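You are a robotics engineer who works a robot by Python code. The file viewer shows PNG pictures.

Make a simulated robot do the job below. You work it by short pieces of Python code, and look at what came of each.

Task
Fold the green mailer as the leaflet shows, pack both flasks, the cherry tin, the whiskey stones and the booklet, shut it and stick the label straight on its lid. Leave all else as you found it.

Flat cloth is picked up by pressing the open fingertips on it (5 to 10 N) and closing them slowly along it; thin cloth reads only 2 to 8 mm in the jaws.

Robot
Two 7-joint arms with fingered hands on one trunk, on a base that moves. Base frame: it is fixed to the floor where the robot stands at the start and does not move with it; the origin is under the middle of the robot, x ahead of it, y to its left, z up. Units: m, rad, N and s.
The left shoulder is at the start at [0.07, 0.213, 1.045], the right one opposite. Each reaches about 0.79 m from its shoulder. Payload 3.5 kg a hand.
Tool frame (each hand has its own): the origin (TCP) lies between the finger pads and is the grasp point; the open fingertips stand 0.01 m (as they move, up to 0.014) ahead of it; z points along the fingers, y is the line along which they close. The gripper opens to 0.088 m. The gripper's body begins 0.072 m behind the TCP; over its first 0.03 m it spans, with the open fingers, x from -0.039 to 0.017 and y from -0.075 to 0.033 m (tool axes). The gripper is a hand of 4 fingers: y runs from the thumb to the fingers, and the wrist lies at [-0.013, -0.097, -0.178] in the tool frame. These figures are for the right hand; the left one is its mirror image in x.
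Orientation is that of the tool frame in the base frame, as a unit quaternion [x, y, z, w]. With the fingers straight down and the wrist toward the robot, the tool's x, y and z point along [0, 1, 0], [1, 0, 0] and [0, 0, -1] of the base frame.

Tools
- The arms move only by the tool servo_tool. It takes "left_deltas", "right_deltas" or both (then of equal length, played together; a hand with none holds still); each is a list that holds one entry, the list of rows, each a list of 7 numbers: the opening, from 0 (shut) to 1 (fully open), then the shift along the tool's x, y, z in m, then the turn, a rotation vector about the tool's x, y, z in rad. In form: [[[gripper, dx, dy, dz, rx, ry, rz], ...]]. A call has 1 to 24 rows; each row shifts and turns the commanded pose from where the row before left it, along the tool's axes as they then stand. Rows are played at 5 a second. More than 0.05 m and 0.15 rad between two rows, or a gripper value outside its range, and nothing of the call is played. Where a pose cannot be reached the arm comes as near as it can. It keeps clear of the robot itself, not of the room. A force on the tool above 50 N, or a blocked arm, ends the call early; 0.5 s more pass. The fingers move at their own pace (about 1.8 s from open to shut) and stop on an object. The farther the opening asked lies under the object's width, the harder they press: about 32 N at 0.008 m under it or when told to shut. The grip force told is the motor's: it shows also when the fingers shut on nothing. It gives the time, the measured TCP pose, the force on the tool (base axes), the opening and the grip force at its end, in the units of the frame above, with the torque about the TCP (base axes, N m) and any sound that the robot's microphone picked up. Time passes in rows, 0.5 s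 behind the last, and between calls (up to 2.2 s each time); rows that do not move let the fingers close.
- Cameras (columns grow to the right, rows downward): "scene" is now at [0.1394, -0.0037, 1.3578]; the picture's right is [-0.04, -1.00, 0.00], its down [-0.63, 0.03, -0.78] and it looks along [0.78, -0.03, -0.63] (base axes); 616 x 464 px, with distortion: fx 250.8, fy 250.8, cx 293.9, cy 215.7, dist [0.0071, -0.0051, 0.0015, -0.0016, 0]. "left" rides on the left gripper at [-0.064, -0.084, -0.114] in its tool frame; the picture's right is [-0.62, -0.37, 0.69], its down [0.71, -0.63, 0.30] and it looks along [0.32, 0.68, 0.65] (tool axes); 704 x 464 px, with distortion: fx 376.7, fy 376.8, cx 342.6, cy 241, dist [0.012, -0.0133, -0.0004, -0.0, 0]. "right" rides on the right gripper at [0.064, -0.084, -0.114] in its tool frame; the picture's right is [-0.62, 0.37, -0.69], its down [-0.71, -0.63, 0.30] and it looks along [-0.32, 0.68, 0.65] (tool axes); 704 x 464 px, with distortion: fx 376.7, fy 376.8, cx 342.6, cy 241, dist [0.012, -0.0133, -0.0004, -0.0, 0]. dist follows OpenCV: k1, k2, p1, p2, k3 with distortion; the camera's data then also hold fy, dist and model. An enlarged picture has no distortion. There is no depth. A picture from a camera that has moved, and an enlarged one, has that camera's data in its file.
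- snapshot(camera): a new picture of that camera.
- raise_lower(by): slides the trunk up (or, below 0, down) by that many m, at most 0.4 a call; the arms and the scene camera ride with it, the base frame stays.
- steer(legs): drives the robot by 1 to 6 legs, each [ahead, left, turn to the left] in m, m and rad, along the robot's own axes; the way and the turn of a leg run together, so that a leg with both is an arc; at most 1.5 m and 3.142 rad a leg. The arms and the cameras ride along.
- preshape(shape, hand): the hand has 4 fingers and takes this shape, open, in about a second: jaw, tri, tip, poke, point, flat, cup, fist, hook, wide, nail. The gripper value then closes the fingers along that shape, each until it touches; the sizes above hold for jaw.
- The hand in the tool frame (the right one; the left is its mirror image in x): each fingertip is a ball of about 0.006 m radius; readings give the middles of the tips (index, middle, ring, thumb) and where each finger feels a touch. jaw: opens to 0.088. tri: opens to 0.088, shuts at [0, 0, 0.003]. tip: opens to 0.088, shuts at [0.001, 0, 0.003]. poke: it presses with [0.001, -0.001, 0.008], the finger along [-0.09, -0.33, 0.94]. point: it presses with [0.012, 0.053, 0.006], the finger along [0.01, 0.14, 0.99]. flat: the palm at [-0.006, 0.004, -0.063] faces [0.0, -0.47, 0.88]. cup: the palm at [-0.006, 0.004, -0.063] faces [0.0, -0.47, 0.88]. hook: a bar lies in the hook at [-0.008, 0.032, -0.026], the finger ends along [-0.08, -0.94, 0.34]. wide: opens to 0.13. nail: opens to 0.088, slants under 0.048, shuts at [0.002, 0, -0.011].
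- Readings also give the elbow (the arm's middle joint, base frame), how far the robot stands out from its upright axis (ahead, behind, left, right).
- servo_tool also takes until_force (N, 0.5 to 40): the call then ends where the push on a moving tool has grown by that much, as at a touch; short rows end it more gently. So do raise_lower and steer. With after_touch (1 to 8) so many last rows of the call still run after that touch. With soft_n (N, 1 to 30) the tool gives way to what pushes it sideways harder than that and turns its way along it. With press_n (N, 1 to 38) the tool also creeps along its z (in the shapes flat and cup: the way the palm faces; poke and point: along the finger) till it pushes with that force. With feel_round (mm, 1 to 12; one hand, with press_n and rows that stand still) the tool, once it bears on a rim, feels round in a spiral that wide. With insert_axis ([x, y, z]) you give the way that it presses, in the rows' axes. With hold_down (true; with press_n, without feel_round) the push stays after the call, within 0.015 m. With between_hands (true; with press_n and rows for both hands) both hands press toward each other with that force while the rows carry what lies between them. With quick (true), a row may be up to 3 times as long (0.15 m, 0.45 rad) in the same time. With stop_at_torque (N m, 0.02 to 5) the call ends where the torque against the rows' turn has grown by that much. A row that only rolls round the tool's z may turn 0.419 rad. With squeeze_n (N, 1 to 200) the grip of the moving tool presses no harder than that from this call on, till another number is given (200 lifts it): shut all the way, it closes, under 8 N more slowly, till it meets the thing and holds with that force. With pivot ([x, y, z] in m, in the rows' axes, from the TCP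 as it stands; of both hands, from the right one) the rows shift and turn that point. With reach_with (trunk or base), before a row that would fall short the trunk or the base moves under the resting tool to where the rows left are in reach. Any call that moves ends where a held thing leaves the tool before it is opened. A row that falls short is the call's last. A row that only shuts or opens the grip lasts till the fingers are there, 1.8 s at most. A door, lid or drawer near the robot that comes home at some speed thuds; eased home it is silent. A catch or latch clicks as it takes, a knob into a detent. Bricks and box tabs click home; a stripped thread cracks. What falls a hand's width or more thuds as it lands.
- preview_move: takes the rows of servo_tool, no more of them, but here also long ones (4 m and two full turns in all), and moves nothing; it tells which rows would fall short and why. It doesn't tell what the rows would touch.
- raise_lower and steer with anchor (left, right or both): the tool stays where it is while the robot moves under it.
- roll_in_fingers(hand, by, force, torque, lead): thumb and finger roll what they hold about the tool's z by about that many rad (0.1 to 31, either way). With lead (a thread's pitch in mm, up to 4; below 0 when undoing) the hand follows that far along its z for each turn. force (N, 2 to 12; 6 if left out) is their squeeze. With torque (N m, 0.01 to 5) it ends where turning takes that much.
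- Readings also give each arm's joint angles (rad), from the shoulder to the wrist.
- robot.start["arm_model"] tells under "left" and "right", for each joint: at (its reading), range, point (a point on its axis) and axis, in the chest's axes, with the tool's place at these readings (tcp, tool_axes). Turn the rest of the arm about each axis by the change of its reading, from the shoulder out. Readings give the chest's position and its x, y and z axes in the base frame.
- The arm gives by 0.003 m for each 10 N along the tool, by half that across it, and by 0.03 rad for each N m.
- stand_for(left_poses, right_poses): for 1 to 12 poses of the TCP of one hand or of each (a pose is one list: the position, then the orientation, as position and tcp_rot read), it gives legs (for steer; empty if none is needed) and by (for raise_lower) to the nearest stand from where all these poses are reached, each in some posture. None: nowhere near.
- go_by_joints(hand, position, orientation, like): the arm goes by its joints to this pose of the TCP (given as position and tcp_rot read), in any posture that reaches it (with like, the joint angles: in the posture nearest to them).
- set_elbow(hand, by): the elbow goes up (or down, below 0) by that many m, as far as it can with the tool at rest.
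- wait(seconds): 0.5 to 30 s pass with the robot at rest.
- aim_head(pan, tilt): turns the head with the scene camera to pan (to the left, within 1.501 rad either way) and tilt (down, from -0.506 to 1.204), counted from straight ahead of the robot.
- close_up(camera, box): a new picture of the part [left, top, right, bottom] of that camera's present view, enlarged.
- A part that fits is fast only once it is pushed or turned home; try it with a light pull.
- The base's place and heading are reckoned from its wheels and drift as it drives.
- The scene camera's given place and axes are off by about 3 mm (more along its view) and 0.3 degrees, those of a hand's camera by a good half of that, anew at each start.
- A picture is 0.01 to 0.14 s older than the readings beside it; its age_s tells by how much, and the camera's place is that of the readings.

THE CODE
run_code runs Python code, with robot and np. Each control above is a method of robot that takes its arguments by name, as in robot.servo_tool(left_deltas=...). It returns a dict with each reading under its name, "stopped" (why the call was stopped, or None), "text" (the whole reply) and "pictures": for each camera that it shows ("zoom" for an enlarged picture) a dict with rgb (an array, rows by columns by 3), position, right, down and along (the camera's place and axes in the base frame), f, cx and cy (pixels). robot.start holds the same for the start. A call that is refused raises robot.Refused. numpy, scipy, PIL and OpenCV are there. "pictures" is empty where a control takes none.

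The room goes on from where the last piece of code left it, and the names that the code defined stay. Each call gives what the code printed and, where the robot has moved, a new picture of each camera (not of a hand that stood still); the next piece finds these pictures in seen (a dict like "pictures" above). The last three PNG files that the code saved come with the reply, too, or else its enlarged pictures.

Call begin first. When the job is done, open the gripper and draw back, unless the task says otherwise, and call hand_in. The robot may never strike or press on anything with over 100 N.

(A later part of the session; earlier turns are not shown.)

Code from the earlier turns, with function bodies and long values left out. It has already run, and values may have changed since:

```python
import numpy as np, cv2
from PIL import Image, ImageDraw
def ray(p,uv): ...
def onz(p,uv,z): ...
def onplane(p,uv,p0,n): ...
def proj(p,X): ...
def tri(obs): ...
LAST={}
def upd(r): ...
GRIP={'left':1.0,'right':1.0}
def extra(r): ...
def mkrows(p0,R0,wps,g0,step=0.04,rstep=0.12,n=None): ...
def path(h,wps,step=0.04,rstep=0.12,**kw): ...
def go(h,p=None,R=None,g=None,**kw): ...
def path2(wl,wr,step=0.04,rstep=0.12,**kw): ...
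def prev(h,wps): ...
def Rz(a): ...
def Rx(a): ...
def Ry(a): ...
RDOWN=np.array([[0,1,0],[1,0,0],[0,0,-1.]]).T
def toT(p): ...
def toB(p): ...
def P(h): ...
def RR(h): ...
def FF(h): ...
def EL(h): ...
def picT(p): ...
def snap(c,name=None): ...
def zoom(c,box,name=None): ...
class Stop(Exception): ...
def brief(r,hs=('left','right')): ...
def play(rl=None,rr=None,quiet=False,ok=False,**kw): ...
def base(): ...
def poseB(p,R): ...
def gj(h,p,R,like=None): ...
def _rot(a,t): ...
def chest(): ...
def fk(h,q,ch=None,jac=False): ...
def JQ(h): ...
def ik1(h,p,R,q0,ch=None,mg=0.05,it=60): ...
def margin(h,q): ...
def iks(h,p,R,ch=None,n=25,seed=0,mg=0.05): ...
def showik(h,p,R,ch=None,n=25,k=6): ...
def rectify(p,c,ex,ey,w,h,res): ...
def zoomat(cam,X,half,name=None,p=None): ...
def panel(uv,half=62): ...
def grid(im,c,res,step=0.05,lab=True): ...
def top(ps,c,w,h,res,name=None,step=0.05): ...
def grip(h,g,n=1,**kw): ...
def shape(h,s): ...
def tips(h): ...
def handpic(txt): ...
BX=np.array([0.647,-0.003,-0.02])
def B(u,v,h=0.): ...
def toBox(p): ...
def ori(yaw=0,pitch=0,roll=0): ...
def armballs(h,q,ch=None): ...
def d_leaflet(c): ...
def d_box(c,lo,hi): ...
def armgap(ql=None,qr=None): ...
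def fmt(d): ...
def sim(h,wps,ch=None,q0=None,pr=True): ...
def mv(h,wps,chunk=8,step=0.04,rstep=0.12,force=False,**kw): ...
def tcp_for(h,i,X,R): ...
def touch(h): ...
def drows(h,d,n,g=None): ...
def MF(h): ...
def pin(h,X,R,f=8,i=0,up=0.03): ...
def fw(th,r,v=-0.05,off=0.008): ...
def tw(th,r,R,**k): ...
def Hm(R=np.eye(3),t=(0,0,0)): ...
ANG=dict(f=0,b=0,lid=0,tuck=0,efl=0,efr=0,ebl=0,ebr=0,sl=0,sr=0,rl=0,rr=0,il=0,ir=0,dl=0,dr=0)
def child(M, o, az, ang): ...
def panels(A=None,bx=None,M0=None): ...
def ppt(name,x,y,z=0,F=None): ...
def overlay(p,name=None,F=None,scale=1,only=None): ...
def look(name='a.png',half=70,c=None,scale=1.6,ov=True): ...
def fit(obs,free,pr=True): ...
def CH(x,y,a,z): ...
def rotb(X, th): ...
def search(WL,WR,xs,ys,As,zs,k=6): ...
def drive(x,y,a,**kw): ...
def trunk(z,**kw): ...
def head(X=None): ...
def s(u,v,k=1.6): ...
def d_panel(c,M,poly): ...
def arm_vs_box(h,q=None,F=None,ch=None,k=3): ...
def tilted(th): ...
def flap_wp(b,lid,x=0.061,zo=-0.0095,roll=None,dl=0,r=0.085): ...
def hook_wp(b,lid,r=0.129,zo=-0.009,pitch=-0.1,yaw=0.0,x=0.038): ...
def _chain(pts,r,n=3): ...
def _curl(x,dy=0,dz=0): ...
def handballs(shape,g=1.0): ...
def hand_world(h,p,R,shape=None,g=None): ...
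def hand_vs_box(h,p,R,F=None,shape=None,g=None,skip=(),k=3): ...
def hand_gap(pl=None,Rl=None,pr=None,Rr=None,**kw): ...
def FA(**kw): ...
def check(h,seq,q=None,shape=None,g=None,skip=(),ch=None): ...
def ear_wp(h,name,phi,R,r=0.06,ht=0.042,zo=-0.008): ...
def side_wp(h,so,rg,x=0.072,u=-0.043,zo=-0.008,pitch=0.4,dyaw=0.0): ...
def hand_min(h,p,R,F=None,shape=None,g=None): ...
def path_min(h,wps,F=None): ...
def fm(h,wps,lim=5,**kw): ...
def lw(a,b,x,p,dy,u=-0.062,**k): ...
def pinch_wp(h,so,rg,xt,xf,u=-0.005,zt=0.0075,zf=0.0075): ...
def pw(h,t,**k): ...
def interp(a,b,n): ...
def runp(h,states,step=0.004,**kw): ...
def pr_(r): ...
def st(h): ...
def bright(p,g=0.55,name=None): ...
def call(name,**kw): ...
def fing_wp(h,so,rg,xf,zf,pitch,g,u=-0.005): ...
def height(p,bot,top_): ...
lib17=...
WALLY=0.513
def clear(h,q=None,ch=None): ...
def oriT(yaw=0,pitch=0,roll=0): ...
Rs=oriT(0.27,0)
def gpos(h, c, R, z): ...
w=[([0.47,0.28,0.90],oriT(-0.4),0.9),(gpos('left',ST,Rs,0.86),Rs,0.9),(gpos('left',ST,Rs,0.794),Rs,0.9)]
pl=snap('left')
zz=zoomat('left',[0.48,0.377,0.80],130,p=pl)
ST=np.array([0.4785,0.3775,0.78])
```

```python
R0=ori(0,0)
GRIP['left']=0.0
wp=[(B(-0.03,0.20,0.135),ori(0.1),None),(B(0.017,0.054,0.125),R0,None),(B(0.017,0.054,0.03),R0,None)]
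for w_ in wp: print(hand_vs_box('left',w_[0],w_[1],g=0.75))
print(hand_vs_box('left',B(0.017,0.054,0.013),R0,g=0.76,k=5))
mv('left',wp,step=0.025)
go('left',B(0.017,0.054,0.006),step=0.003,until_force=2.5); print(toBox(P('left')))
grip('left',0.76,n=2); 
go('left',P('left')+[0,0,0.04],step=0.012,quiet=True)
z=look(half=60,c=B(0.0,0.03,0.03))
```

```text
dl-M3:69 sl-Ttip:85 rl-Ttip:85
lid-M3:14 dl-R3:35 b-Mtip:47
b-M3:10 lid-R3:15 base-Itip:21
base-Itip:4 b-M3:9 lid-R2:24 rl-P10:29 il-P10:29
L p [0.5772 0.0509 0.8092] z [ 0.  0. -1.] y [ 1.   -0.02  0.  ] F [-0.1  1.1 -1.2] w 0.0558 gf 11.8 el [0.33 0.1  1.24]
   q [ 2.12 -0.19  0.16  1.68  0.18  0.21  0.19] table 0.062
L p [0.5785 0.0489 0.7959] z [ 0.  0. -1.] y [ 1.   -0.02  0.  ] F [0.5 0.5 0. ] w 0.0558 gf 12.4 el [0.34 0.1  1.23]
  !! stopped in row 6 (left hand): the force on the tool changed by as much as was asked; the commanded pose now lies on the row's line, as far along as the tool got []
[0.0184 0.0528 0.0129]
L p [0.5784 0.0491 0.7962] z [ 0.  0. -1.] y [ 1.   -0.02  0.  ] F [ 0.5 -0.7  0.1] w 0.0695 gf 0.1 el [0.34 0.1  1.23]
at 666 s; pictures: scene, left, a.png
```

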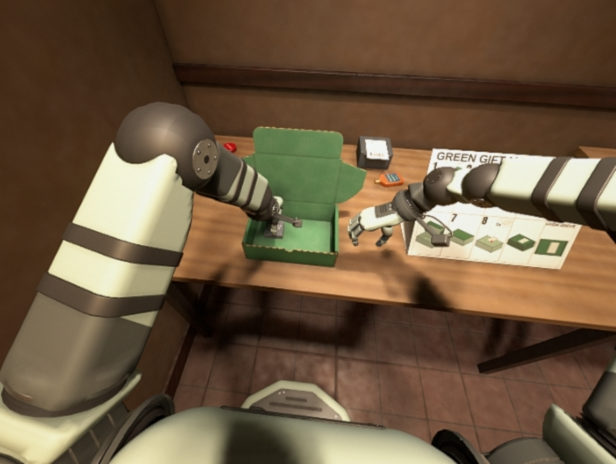

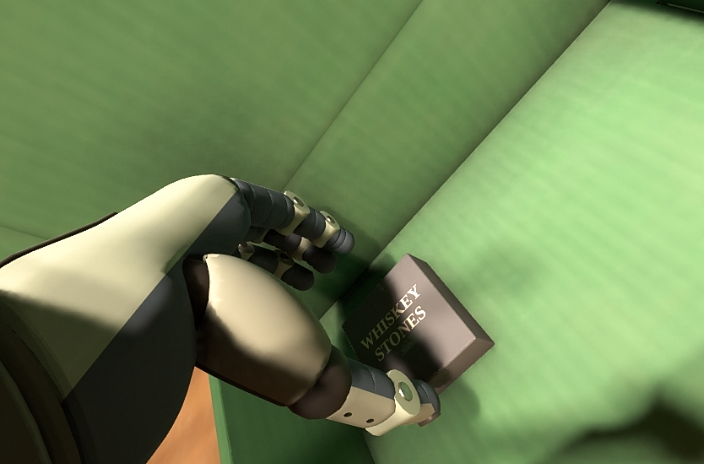

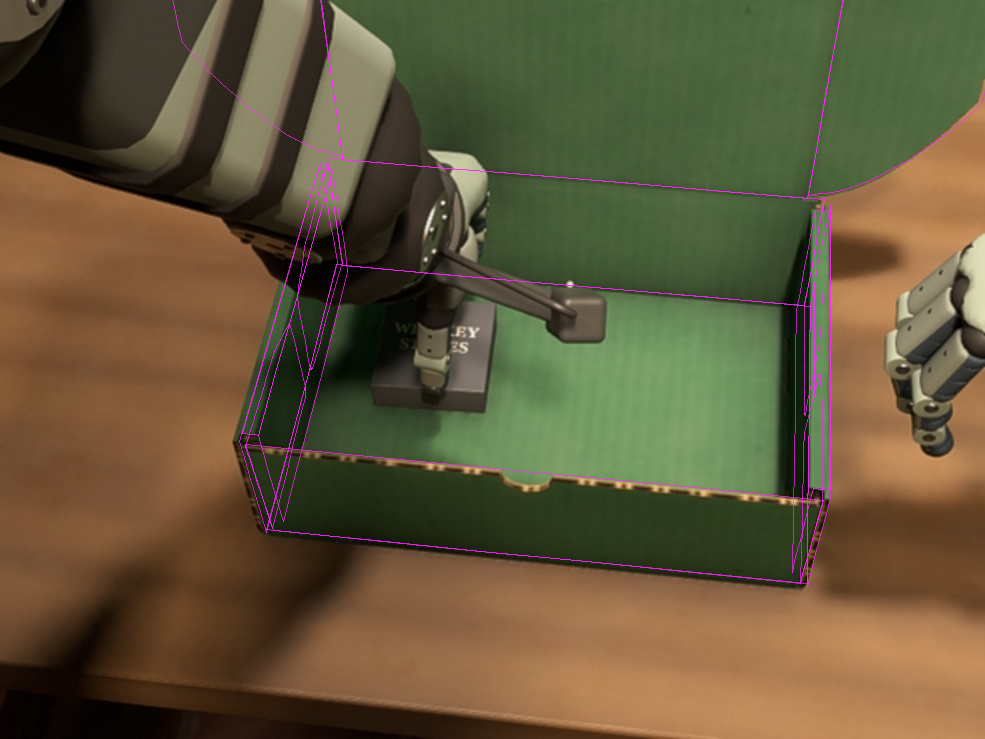

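```python
grip('left',0.0,quiet=True,squeeze_n=10)
R1=ori(0,0.05)
print(hand_vs_box('left',B(-0.034,0.05,0.014),R1,k=4))
path('left',[(B(-0.034,0.05,0.05),R1,None),(B(-0.034,0.05,0.014),R1,None)],step=0.012,quiet=True)
go('left',B(-0.003,0.05,0.014),step=0.004,until_force=4); print(touch('left'))
path('left',[(B(-0.02,0.05,0.016),None,None),(B(-0.02,0.05,0.07),None,None)],step=0.015,quiet=True)
pl=snap('left'); top([pl],B(0.02,0.04,0.02),0.18,0.18,0.0003,'a.png',step=0.01); print(B(0.079,0.058))
```

```text
base-Itip:4 f-T1:12 il-P10:33 rl-P10:33
L p [0.5569 0.0478 0.7997] z [ 0.04  0.   -1.  ] y [ 1.   -0.02  0.04] F [-1.7 -0.7  1.4] w 0.0 gf 9.9 el [0.33 0.1  1.24]
[None, [0.0113, 0.0185, -0.0017], None, None]
[0.6392 0.053  0.783 ]
at 675 s; pictures: scene, left, a.png
```

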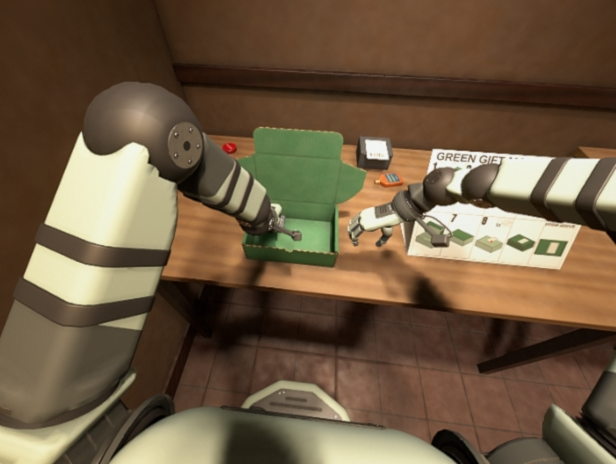

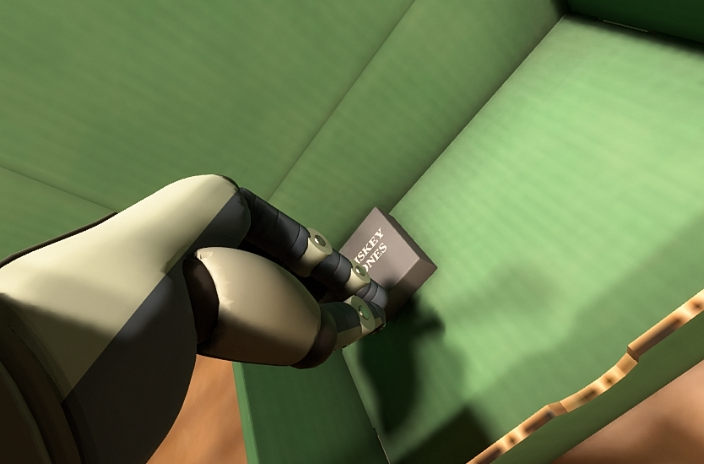

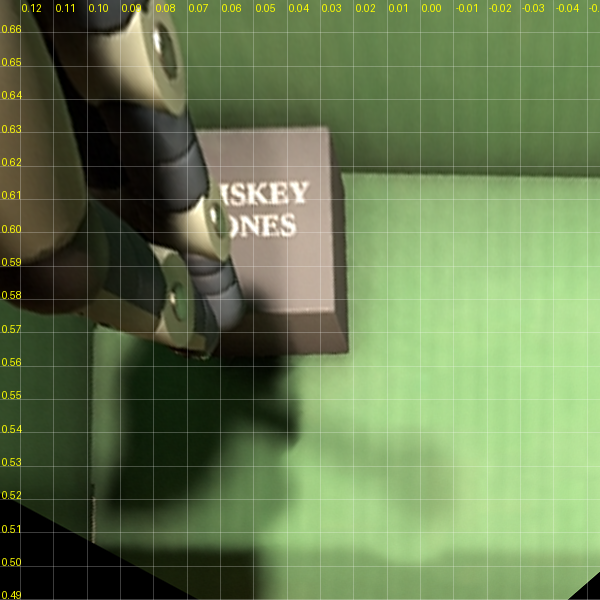

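```python
fm('left',[(B(-0.02,0.05,0.14),None,None),([0.47,0.22,1.0],oriT(-0.2,0.0),None)])
w=[([0.42,-0.25,1.0],oriT(1.6,0.2),None),([0.38,-0.28,1.0],oriT(2.1,0.55),None)]
sim('right',w); fm('right',w,chunk=4)
```

```text
L p [0.4685 0.2191 0.998 ] z [ 0.01 -0.01 -1.  ] y [ 0.98 -0.2   0.01] F [1.  0.4 0.8] w 0.0 gf 10.2 el [0.16 0.27 1.38]
   q [ 2.93  0.36 -0.15  2.2  -0.   -0.07 -0.52] 
   min il-R8:38 C/M3:104
right sim err 0.000 mg 0.30  q [ 2.32  0.95  0.39  1.66 -0.25 -1.54 -1.87] el [ 0.22 -0.5   1.22]
R p [ 0.3811 -0.2813  0.9972] z [-0.27  0.46 -0.85] y [-0.43  0.73  0.53] F [-0.8  0.6  0.1] w 0.0383 gf 0.0 el [ 0.22 -0.5   1.22]
   q [ 2.32  0.95  0.39  1.66 -0.28 -1.54 -1.84] 
   min f-M8:79 C/I0:344
at 681 s; pictures: scene, right, left
```

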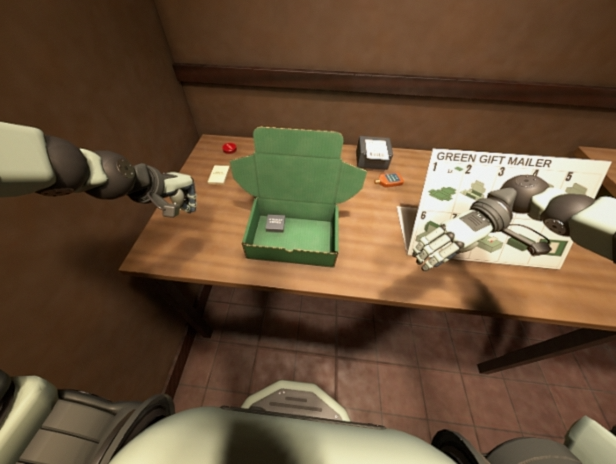

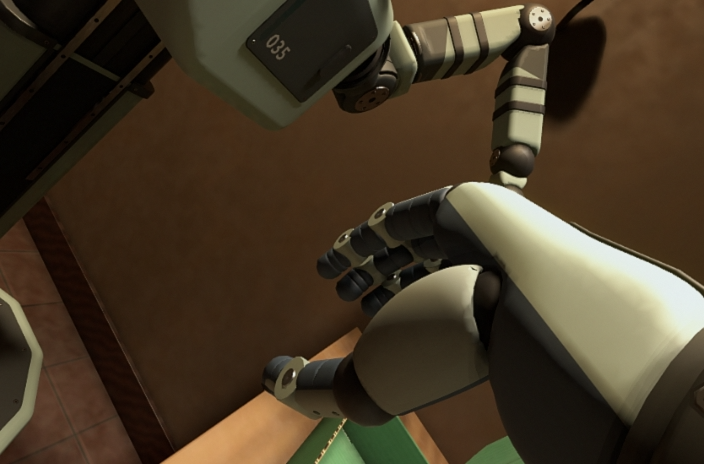

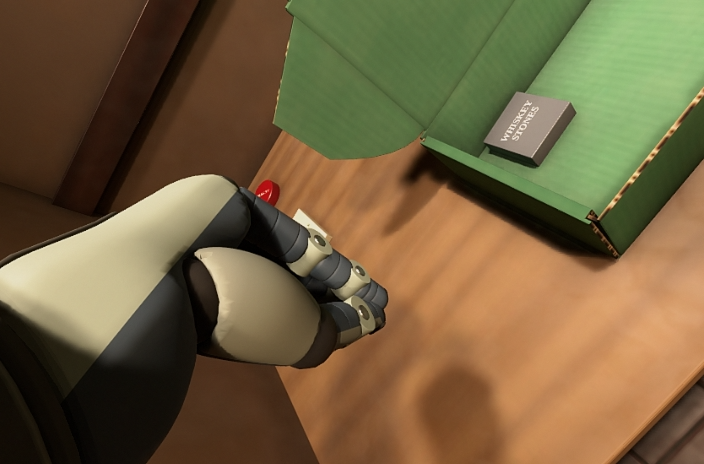

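```python
pr=picT(seen['right']); c=chest()[0]; print(c,pr['position'])
for uv,dy in [((280,128),0.07),((165,45),-0.07),((300,103),0.06),((245,45),-0.06),((30,180),0.05),((0,150),0.0),((150,95),0.1)]: print(uv,onplane(pr,uv,[0,c[1]+dy,0],[0,1,0])-c)
print(onplane(pr,(590,60),[0,0.513,0],[0,1,0]))
call('aim_head',pan=1.3,tilt=0.0)
```

```text
[ 0.0031 -0.052   1.1169] [ 0.3916 -0.427   1.0534]
(280, 128) [ 0.1341  0.07   -0.1355]
(165, 45) [ 0.066  -0.07   -0.1584]
(300, 103) [ 0.132   0.06   -0.0948]
(245, 45) [ 0.1197 -0.06   -0.0956]
(30, 180) [-0.062   0.05   -0.4939]
(0, 150) [-0.0804  0.     -0.4646]
(150, 95) [-0.0684  0.1    -0.2761]
[0.223  0.513  1.5577]
at 683 s; pictures: scene
```

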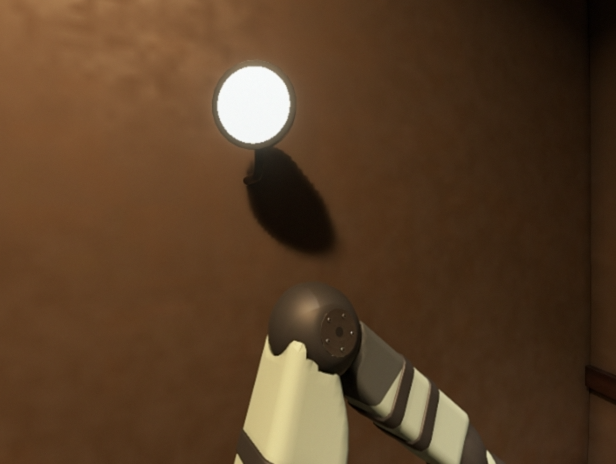

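```python
head([0.75,0.0,0.8]); p=snap('scene'); Image.fromarray(p['rgb']).resize((1232,928),Image.BICUBIC).save('a.png')
print(base(),chest()[0],BX,ANG)
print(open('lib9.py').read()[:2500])
```

```text
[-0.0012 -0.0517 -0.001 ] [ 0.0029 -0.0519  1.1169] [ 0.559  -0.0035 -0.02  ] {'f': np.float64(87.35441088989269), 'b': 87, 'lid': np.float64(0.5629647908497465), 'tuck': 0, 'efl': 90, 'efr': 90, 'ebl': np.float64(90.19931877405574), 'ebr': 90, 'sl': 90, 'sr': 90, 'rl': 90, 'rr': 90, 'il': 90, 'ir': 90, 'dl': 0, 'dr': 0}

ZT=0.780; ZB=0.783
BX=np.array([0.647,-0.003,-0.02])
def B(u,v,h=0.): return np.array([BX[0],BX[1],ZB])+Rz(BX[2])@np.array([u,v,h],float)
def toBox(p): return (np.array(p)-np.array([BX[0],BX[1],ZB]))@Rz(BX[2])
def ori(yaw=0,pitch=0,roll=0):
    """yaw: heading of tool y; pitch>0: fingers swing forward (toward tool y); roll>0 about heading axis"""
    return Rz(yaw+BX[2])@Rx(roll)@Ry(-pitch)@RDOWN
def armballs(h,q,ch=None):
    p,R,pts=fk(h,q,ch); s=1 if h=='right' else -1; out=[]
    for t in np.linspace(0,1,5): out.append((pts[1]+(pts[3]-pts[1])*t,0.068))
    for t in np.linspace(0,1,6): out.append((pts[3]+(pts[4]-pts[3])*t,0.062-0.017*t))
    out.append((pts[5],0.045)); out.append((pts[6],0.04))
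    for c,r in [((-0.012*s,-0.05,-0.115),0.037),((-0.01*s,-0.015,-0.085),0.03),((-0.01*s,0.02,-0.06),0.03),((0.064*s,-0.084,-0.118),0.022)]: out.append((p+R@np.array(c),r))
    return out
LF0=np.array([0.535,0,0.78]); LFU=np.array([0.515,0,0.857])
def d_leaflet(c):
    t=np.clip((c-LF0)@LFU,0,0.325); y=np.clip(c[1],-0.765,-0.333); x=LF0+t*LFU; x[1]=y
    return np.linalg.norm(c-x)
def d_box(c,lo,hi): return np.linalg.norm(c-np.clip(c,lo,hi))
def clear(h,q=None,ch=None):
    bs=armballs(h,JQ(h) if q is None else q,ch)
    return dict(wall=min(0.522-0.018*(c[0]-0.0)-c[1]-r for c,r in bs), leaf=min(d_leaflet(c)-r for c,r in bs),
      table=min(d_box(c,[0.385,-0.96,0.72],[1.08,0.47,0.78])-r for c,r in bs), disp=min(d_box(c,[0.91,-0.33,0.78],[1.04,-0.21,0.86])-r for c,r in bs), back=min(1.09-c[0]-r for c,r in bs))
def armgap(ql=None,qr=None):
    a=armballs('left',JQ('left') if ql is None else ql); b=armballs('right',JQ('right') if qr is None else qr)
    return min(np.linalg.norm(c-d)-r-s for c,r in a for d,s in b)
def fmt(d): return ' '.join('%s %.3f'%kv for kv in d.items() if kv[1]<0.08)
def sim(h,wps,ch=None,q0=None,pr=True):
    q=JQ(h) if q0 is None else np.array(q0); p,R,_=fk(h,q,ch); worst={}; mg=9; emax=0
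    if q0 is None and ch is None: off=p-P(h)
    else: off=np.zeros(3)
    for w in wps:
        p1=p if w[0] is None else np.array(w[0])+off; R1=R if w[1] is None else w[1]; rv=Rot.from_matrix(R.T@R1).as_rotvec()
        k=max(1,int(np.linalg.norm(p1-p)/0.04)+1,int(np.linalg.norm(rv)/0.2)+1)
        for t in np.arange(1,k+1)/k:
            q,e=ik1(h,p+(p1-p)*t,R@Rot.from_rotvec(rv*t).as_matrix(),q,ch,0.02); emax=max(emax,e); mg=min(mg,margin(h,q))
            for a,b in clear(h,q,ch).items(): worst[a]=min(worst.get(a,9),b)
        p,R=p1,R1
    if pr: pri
at 685 s; pictures: scene, a.png
```

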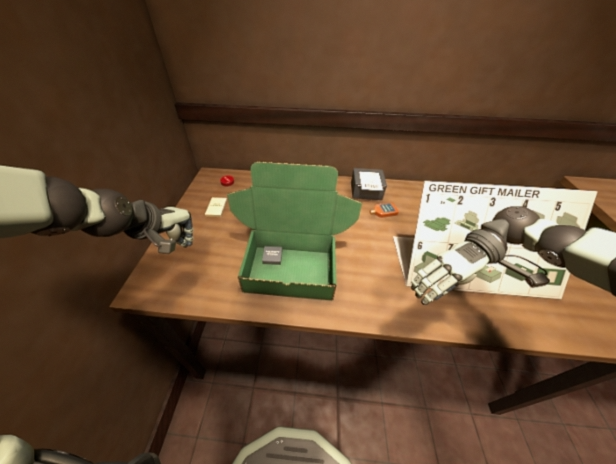

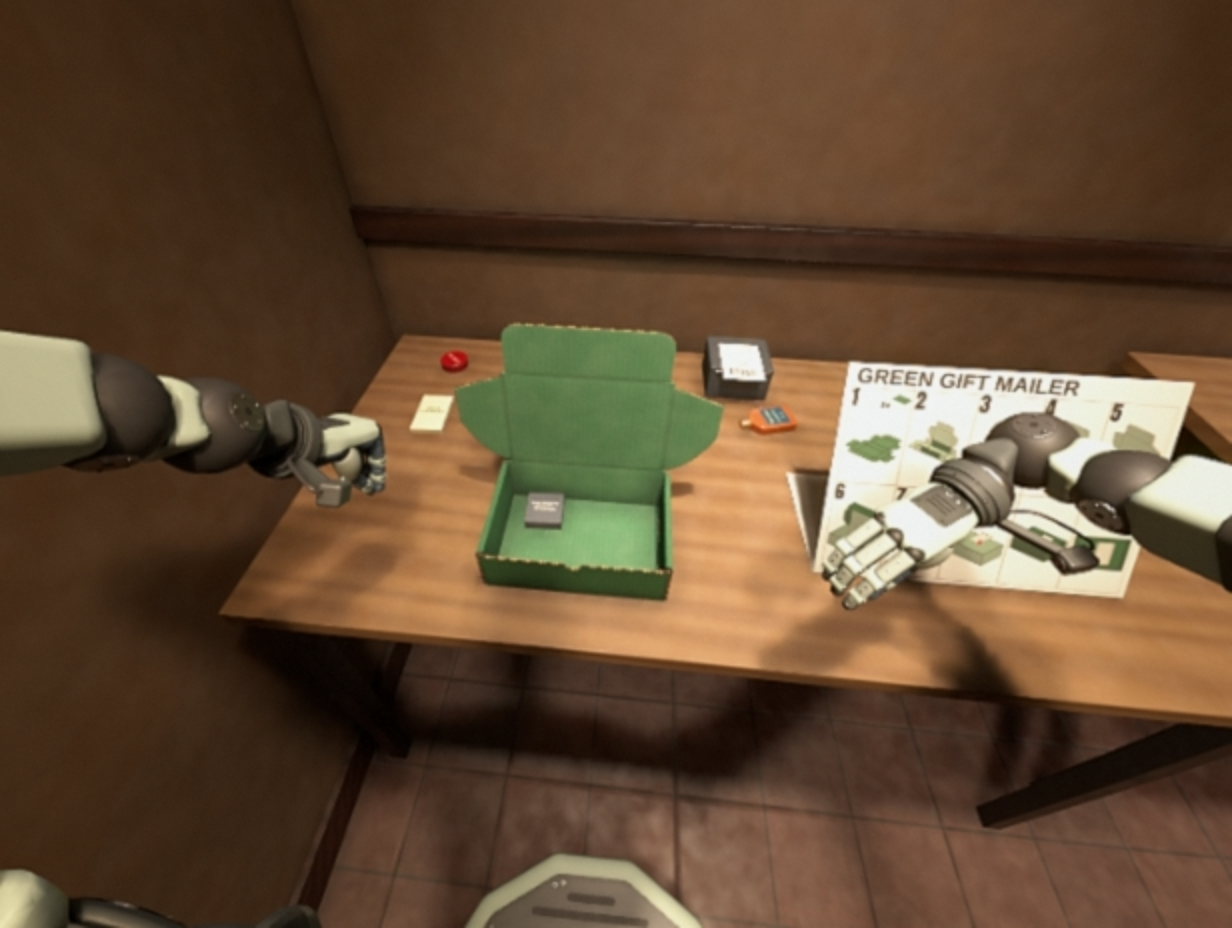

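```python
print(JQ('left').round(2),JQ('right').round(2),EL('left'),EL('right'))
sim('right',[((0.38,-0.28,1.02),oriT(1.6,0.2),None),((0.36,-0.30,1.08),oriT(0.9,0.3),None),((0.33,-0.30,1.15),oriT(0.6,0.6),None)])
print(prev('right',[((0.38,-0.28,1.02),oriT(1.6,0.2),None),((0.36,-0.30,1.08),oriT(0.9,0.3),None),((0.33,-0.30,1.15),oriT(0.6,0.6),None)]))
for bx,by,cz in [(0.25,-0.03,1.117),(0.27,-0.03,1.117),(0.27,0.0,1.117),(0.27,-0.03,1.07),(0.24,-0.03,1.07)]:
    ch=CH(bx,by,0,cz)
    for yaw,pit in [(0,0),(0,0.15),(-0.3,0.0),(0.3,0)]:
        q,e=ik1('left',np.array([0.978,0.301,0.7945]),oriT(yaw,pit),JQ('left'),ch,0.02)
        print(bx,by,cz,yaw,pit,'e%.0f'%(e*1000),q.round(2),'el',fk('left',q,ch)[2][3].round(2),fmt(clear('left',q,ch)),arm_vs_box('left',q,ch=ch,k=1))
```

```text
[ 2.92  0.36 -0.15  2.2   0.   -0.07 -0.52] [ 2.32  0.95  0.39  1.66 -0.28 -1.54 -1.84] [0.161  0.2668 1.3789] [ 0.2187 -0.4955  1.22  ]
right sim err 0.066 mg 0.02  q [ 2.95  0.06 -1.14  2.49 -1.45 -0.26 -1.11] el [ 0.14 -0.31  1.4 ]
right hand would fall short: row 3 (row 3: joint 4 at its end (1 is at the shoulder); short by 0.013 m and 0.07 rad; the last pose is in reach with the trunk moved by -0.05 m; with reach_with the robot looks for a place from which the rows are in reach)
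right fingertips at the last pose, as now bent (base frame): [[0.643, -0.512, 1.164], [0.649, -0.525, 1.163], [0.654, -0.538, 1.167], [0.606, -0.536, 1.134]]
0.25 -0.03 1.117 0 0 e3 [ 1.41  0.25  0.25  0.2   0.   -0.6  -0.35] el [0.6  0.25 1.04] table 0.045 back 0.064 dl:0.037(b6)
0.25 -0.03 1.117 0 0.15 e0 [ 1.61  0.32  0.18  0.67 -0.08 -0.19 -0.34] el [0.6  0.27 1.1 ] table 0.047 back 0.071 dl:0.078(b7)
0.25 -0.03 1.117 -0.3 0.0 e21 [ 1.34  0.28  0.52  0.05 -0.01 -0.78 -0.79] el [0.59 0.25 1.03] table 0.047 back 0.077 dl:0.034(b4)
0.25 -0.03 1.117 0.3 0 e0 [ 1.49  0.17  0.11  0.34  0.17 -0.5  -0.04] el [0.61 0.23 1.07] table 0.045 back 0.066 dl:0.032(b6)
0.27 -0.03 1.117 0 0 e0 [ 1.64  0.3   0.15  0.66 -0.03 -0.36 -0.32] el [0.62 0.27 1.11] table 0.045 back 0.062 dl:0.083(b6)
0.27 -0.03 1.117 0 0.15 e0 [ 1.71  0.35  0.16  0.89 -0.08 -0.07 -0.37] el [0.62 0.28 1.13] table 0.047 back 0.071 dl:0.098(b7)
0.27 -0.03 1.117 -0.3 0.0 e0 [ 1.44  0.34  0.31  0.27 -0.2  -0.67 -0.58] el [0.61 0.27 1.05] table 0.045 back 0.060 dl:0.055(b4)
0.27 -0.03 1.117 0.3 0 e0 [ 1.67  0.21  0.12  0.72  0.18 -0.29 -0.06] el [0.63 0.24 1.12] table 0.045 back 0.066 dl:0.074(b6)
0.27 0.0 1.117 0 0 e0 [ 1.68  0.25  0.15  0.74  0.01 -0.31 -0.29] el [0.63 0.28 1.12] table 0.045 back 0.062 dl:0.100(b6)
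0.27 0.0 1.117 0 0.15 e0 [ 1.74  0.29  0.16  0.95 -0.04 -0.03 -0.33] el [0.62 0.29 1.14] table 0.047 back 0.071 dl:0.109(b7)
0.27 0.0 1.117 -0.3 0.0 e0 [ 1.56  0.31  0.22  0.52 -0.19 -0.52 -0.53] el [0.62 0.3  1.09] table 0.045 back 0.060 dl:0.092(b4)
0.27 0.0 1.117 0.3 0 e0 [ 1.69  0.16  0.13  0.77  0.22 -0.27 -0.02] el [0.63 0.26 1.13] table 0.045 back 0.066 dl:0.085(b7)
0.27 -0.03 1.07 0 0 e0 [ 1.79  0.3   0.12  0.79 -0.01 -0.38 -0.32] el [0.62 0.27 1.1 ] table 0.045 back 0.062 dl:0.082(b6)
0.27 -0.03 1.07 0 0.15 e0 [ 1.86  0.35  0.13  1.   -0.06 -0.1  -0.36] el [0.61 0.28 1.12] table 0.047 back 0.071 dl:0.095(b7)
0.27 -0.03 1.07 -0.3 0.0 e0 [ 1.67  0.37  0.2   0.57 -0.2  -0.59 -0.56] el [0.62 0.28 1.07] table 0.045 back 0.060 dl:0.073(b4)
0.27 -0.03 1.07 0.3 0 e0 [ 1.82  0.21  0.09  0.84  0.19 -0.31 -0.05] el [0.63 0.24 1.11] table 0.045 back 0.066 dl:0.071(b6)
0.24 -0.03 1.07 0 0 e3 [ 1.5   0.24  0.21  0.2   0.   -0.68 -0.32] el [0.59 0.25 1.02] table 0.045 back 0.064 dl:0.029(b6)
0.24 -0.03 1.07 0 0.15 e0 [ 1.71  0.31  0.16  0.7  -0.06 -0.26 -0.33] el [0.59 0.27 1.08] table 0.047 back 0.071 dl:0.069(b7)
0.24 -0.03 1.07 -0.3 0.0 e21 [ 1.42  0.28  0.47  0.05 -0.01 -0.85 -0.74] el [0.59 0.25 1.  ] table 0.046 back 0.078 dl:0.030(b4)
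0.24 -0.03 1.07 0.3 0 e0 [ 1.57  0.17  0.08  0.34  0.17 -0.58 -0.04] el [0.6  0.23 1.04] table 0.045 back 0.066 dl:0.018(b6)
at 685 s; pictures: scene
```

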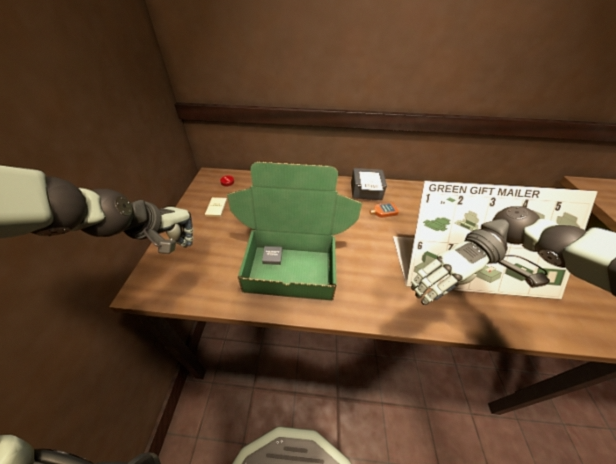

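```python
w=[((0.39,-0.28,1.02),oriT(1.6,0.25),None),((0.42,-0.27,1.10),oriT(0.9,0.3),None),((0.47,-0.26,1.19),oriT(0.3,0.5),None)]
sim('right',w); print(prev('right',w))
fm('right',w)
w=[((0.52,0.27,0.98),oriT(0.0,0.1),None)]
sim('left',w); print(prev('left',w))
```

```text
right sim err 0.014 mg 0.02  q [ 2.95 -0.38 -0.9   2.17 -1.27  0.08 -0.26] el [ 0.14 -0.18  1.39]
every row is in reach
right fingertips at the last pose, as now bent (base frame): [[0.792, -0.499, 1.202], [0.794, -0.513, 1.201], [0.795, -0.527, 1.205], [0.747, -0.511, 1.177]]
R p [ 0.4683 -0.255   1.1927] z [ 0.46  0.14 -0.87] y [0.83 0.26 0.48] F [-1.   0.5 -0.2] w 0.0383 gf 0.0 el [ 0.14 -0.52  1.25]
   q [ 2.7   1.13  1.26  2.22  1.08  0.05 -0.66] 
   min f-Rtip:206 C/M3:394
left sim err 0.000 mg 0.12  q [ 2.77  0.41 -0.17  2.06  0.02  0.07 -0.43] el [0.19 0.28 1.36]
every row is in reach
left fingertips at the last pose, as now bent (base frame): [[0.904, 0.001, 0.978], [0.904, 0.015, 0.978], [0.908, 0.028, 0.98], [0.899, 0.007, 0.98]]
at 690 s; pictures: scene, right
```

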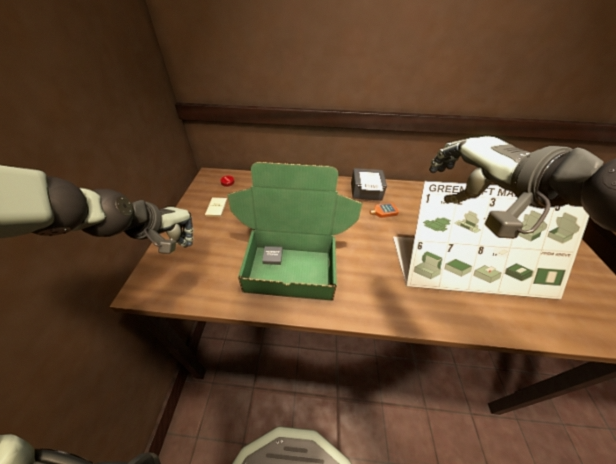

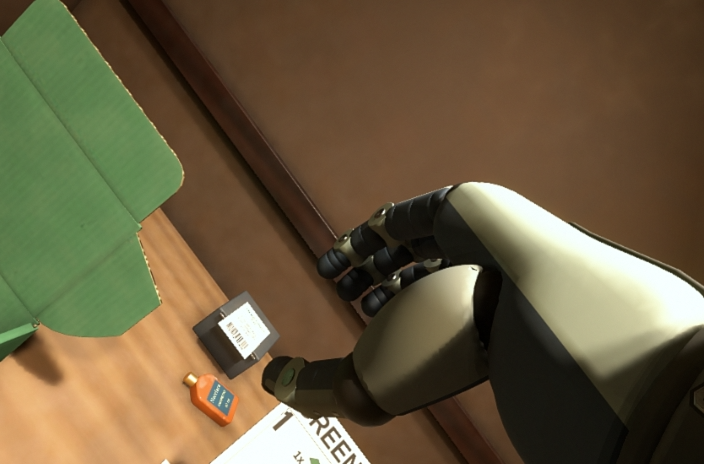

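```python
fm('left',[((0.52,0.275,0.98),oriT(0.0,0.1),0.9)],squeeze_n=12)
z=zoom('scene',[400,225,500,300]); Image.fromarray(z['rgb']).resize((1232,924),Image.BICUBIC).save('a.png')
z=zoom('scene',[475,230,575,305]); Image.fromarray(z['rgb']).resize((1232,924),Image.BICUBIC).save('b.png')
ch=CH(0.27,-0.03,0,1.117)
for h in('left','right'):
    for x in (0.05,0.1,0.15,0.2,0.27):
        c=CH(x,-0.052+0.022*x/0.27,0,1.117); print(h,x,fmt(clear(h,None,c)),arm_vs_box(h,ch=c,k=1))
```

```text
L p [0.5198 0.2772 0.9815] z [ 0.1   0.01 -0.99] y [1.  0.  0.1] F [0.1 0.  0.5] w 0.0783 gf 0.1 el [0.2  0.28 1.36]
   q [ 2.78  0.41 -0.19  2.05  0.02  0.06 -0.45] 
   min dl-Itip:119 C/C:400
left 0.05  dl:0.118(b15)
left 0.1  dl:0.104(b15)
left 0.15  dl:0.108(b15)
left 0.2  dl:0.100(b16)
left 0.27  dl:0.103(b16)
right 0.05  tuck:0.244(b15)
right 0.1  tuck:0.219(b15)
right 0.15  tuck:0.202(b15)
right 0.2  tuck:0.195(b15)
right 0.27  tuck:0.189(b16)
at 691 s; pictures: scene, left, a.png, b.png
```

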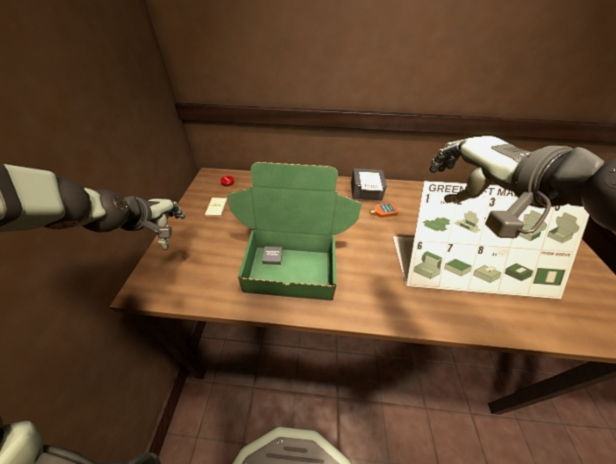

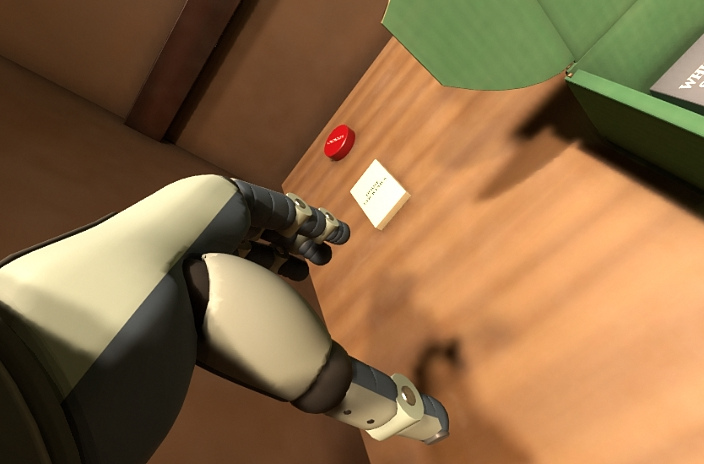

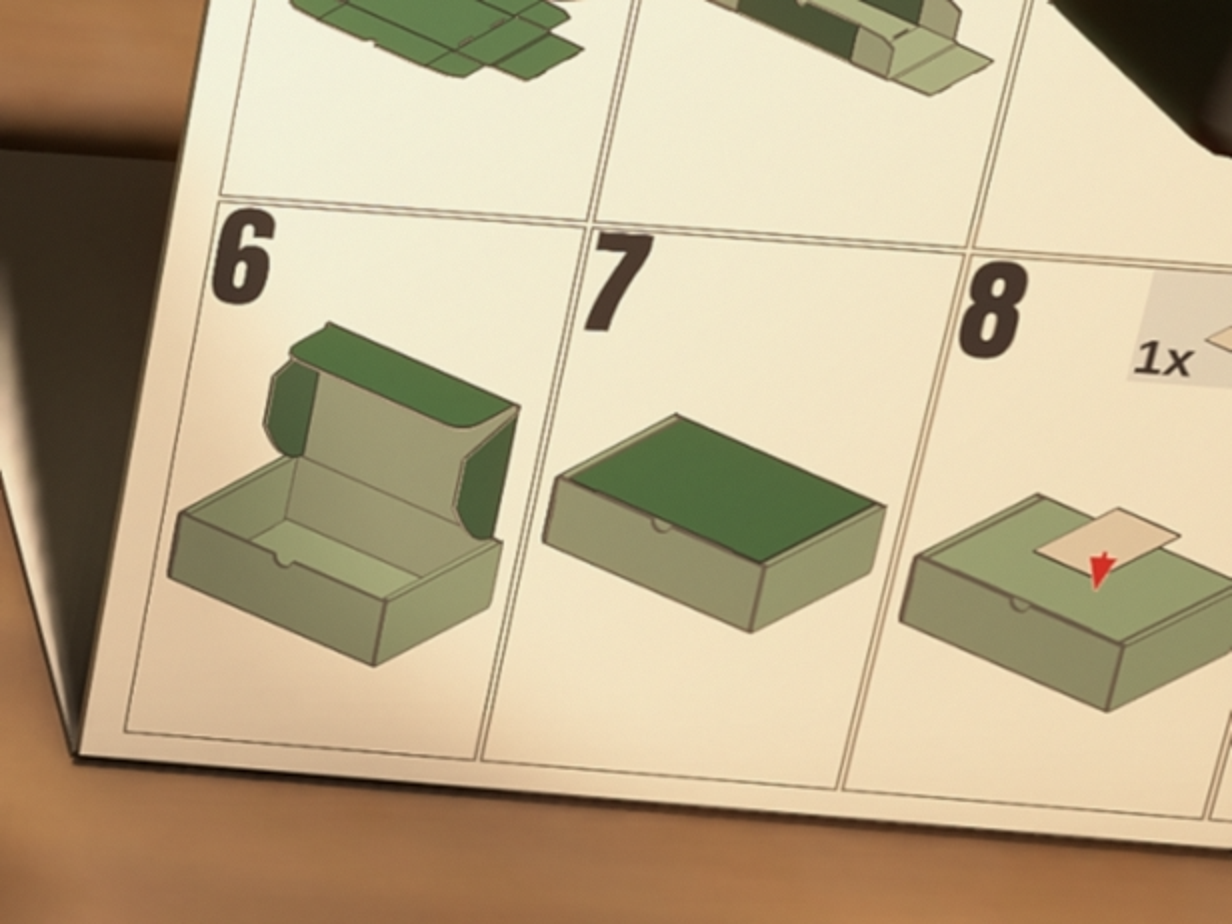

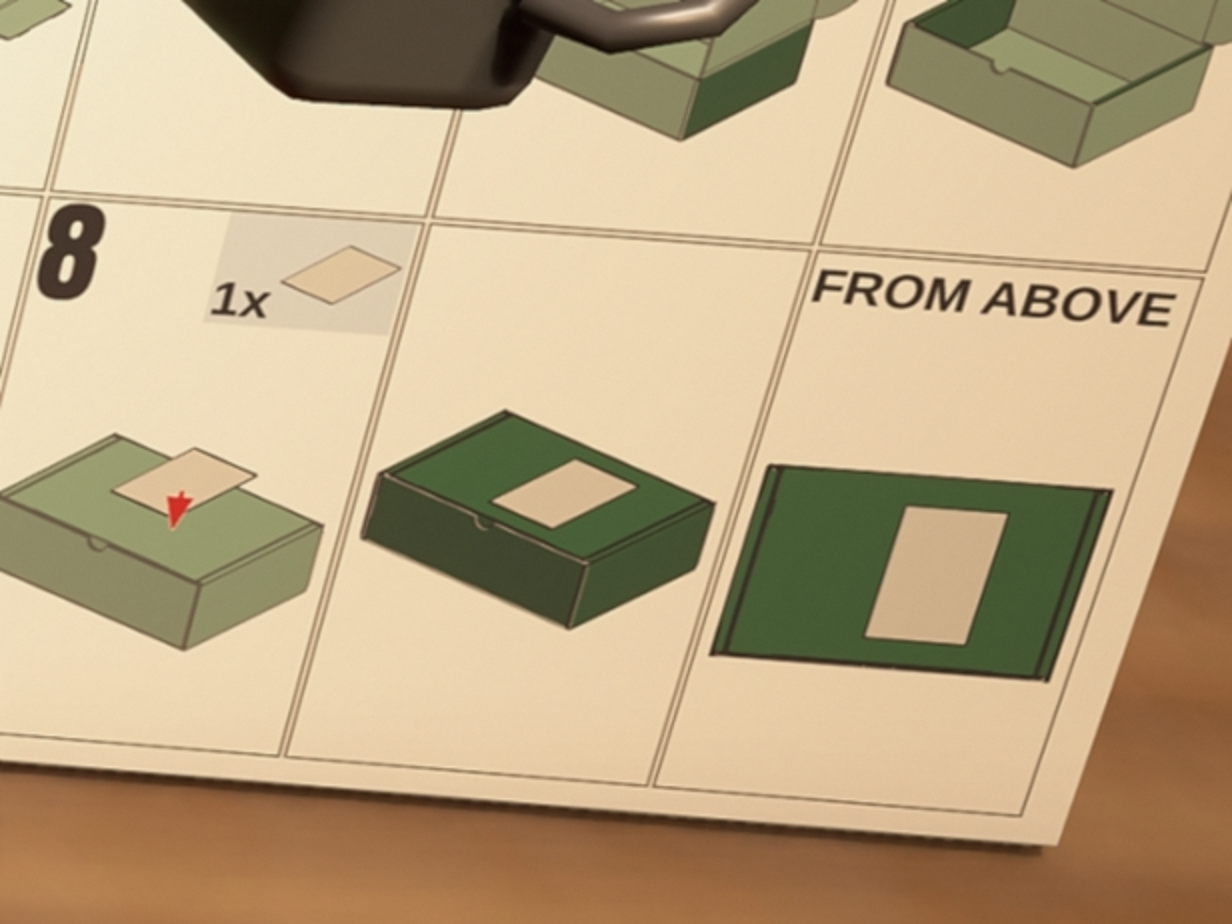

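```python
drive(0.265,-0.03,0)
brief(LAST)
head([0.9,0.1,0.8])
pl=snap('left'); top(pl,[0.9,0.3,0.797],0.25,0.3,0.0004,'a.png',step=0.02)
```

```text
base [ 0.2675 -0.0303 -0.005 ] None []
L p [0.7865 0.2959 0.9803] z [ 0.1   0.01 -0.99] y [ 0.99 -0.    0.1 ] F [-0.3 -0.2  0.1] w 0.0783 gf 0.1 el [0.46 0.3  1.36]
R p [ 0.7354 -0.2355  1.1925] z [ 0.46  0.14 -0.87] y [0.83 0.26 0.48] F [ 0.2 -0.6 -0.3] w 0.0383 gf 0.1 el [ 0.41 -0.5   1.25]
at 695 s; pictures: scene, right, left, a.png
```

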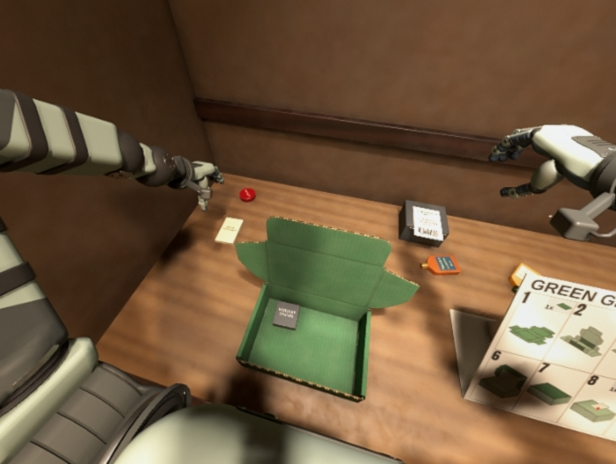

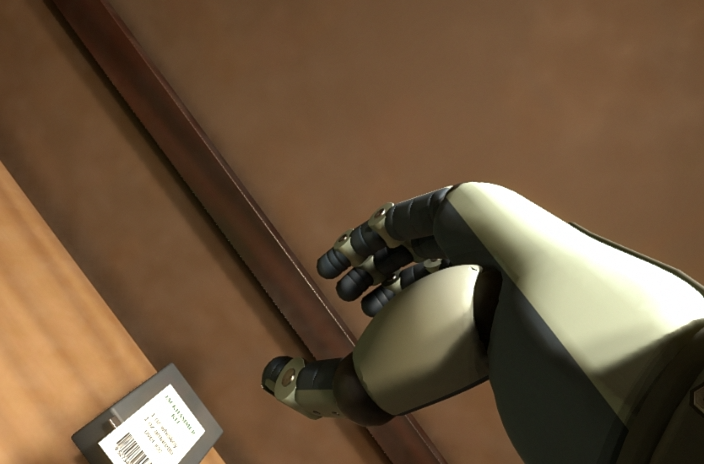

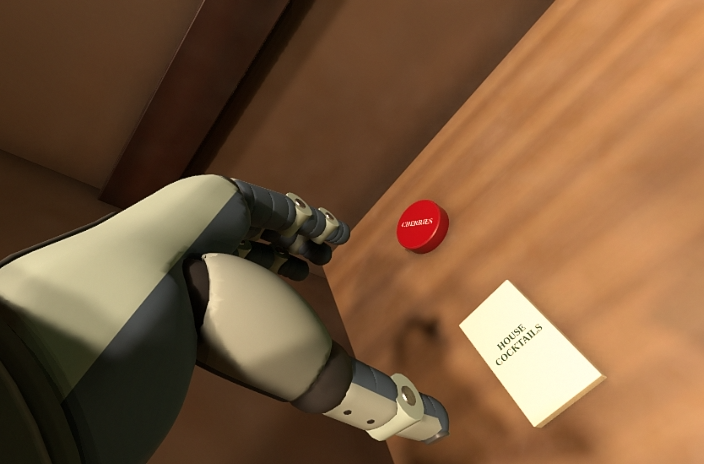

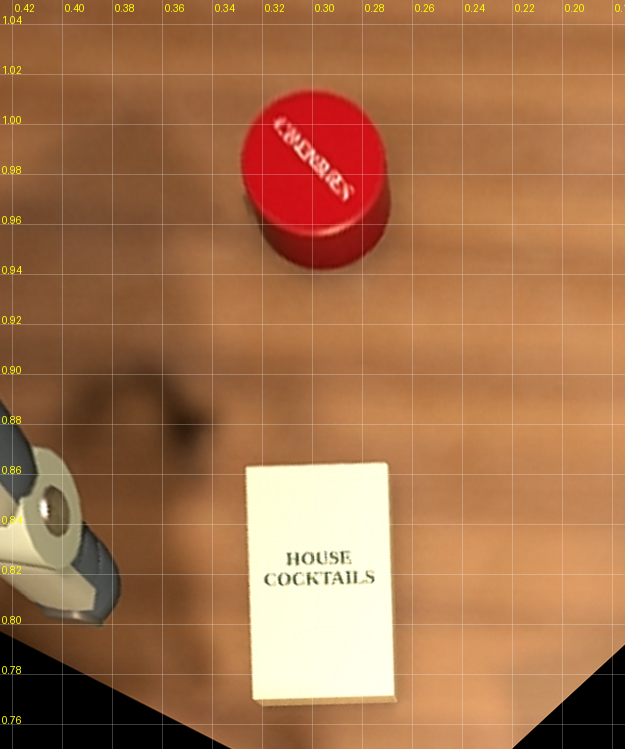

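```python
w=[((0.93,0.30,0.90),oriT(0,0.05),0.9),((0.98,0.30,0.85),oriT(0,0.0),0.9)]
sim('left',w); fm('left',w)
pl2=snap('left'); top(pl2,[0.98,0.3,0.797],0.14,0.14,0.0002,'a.png',step=0.01)
print(arm_vs_box('left'))
```

```text
left sim err 0.000 mg 0.31 back 0.063 q [ 1.83  0.31  0.1   0.81 -0.02 -0.38 -0.31] el [0.62 0.27 1.16]
L p [0.9795 0.3001 0.8479] z [ 0. -0. -1.] y [ 1. -0.  0.] F [ 1.1 -1.  -0.1] w 0.0783 gf 0.0 el [0.62 0.27 1.16]
   q [ 1.83  0.3   0.09  0.82 -0.04 -0.37 -0.3 ] back 0.064
   min dl-C:101 C/Itip:447
tuck:0.122(b4) dl:0.124(b7) lid:0.149(b4)
at 699 s; pictures: scene, left, a.png
```

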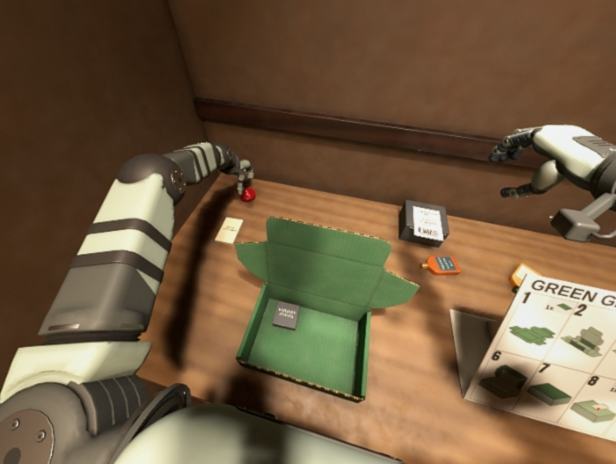

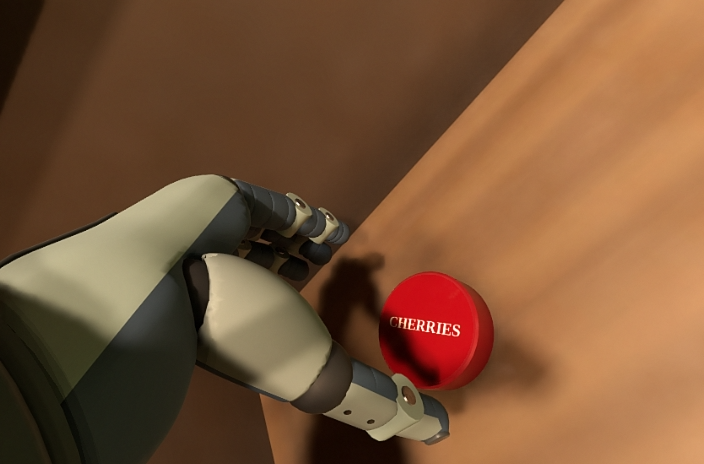

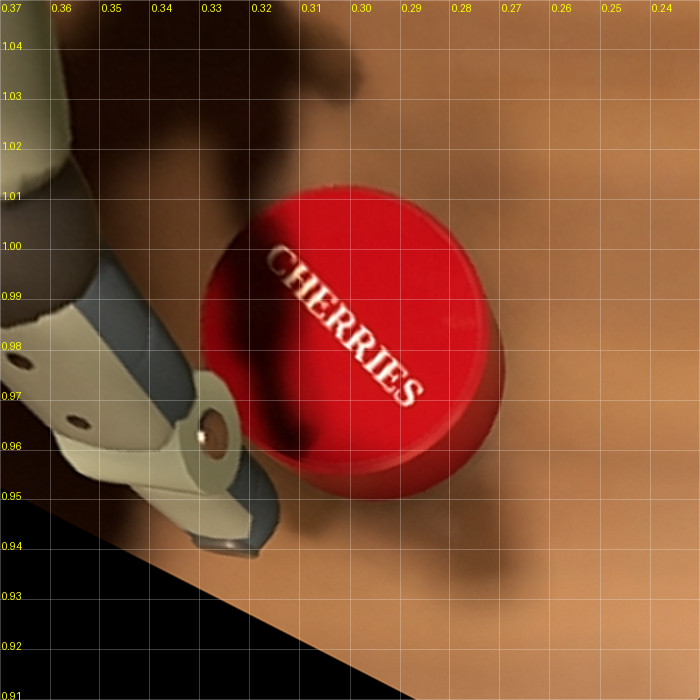

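```python
go('left',(0.9835,0.2995,0.82),oriT(0,0),step=0.02,quiet=True)
go('left',(0.9835,0.2995,0.7945),oriT(0,0),step=0.01,until_force=4)
print(tips('left'))
grip('left',0,squeeze_n=12); print(touch('left')); print(tips('left'))
go('left',P('left')+[0,0,0.05],step=0.015)
call('wait',seconds=0.6); print(MF('left'),LAST['left_grip_width'])
```

```text
L p [0.9823 0.299  0.7945] z [-0.    0.01 -1.  ] y [ 1.   -0.01 -0.  ] F [ 0.1  0.3 -0.4] w 0.0783 gf 0.0 el [0.62 0.26 1.11]
[[1.0272 0.2935 0.7901]
 [1.0275 0.3073 0.7912]
 [1.0284 0.3219 0.7941]
 [0.937  0.2987 0.7927]]
L p [0.9823 0.2992 0.7947] z [-0.    0.01 -1.  ] y [ 1.   -0.01 -0.  ] F [0.3 0.4 0. ] w 0.0508 gf 12.3 el [0.62 0.26 1.11]
[[-0.0038, 0.029, 0.0041], [0.0078, 0.0288, 0.004], None, [-0.0002, -0.0262, 0.0035]]
[[1.0151 0.2935 0.7903]
 [1.0156 0.309  0.7921]
 [1.0098 0.3223 0.7945]
 [0.9519 0.2993 0.7916]]
L p [0.98   0.3012 0.8448] z [-0.    0.01 -1.  ] y [ 1.   -0.01 -0.  ] F [ 0.1 -0.2  0. ] w 0.0503 gf 12.5 el [0.62 0.27 1.16]
[-0.3577  0.0851 -0.82  ] 0.0503
at 706 s; pictures: scene, left
```

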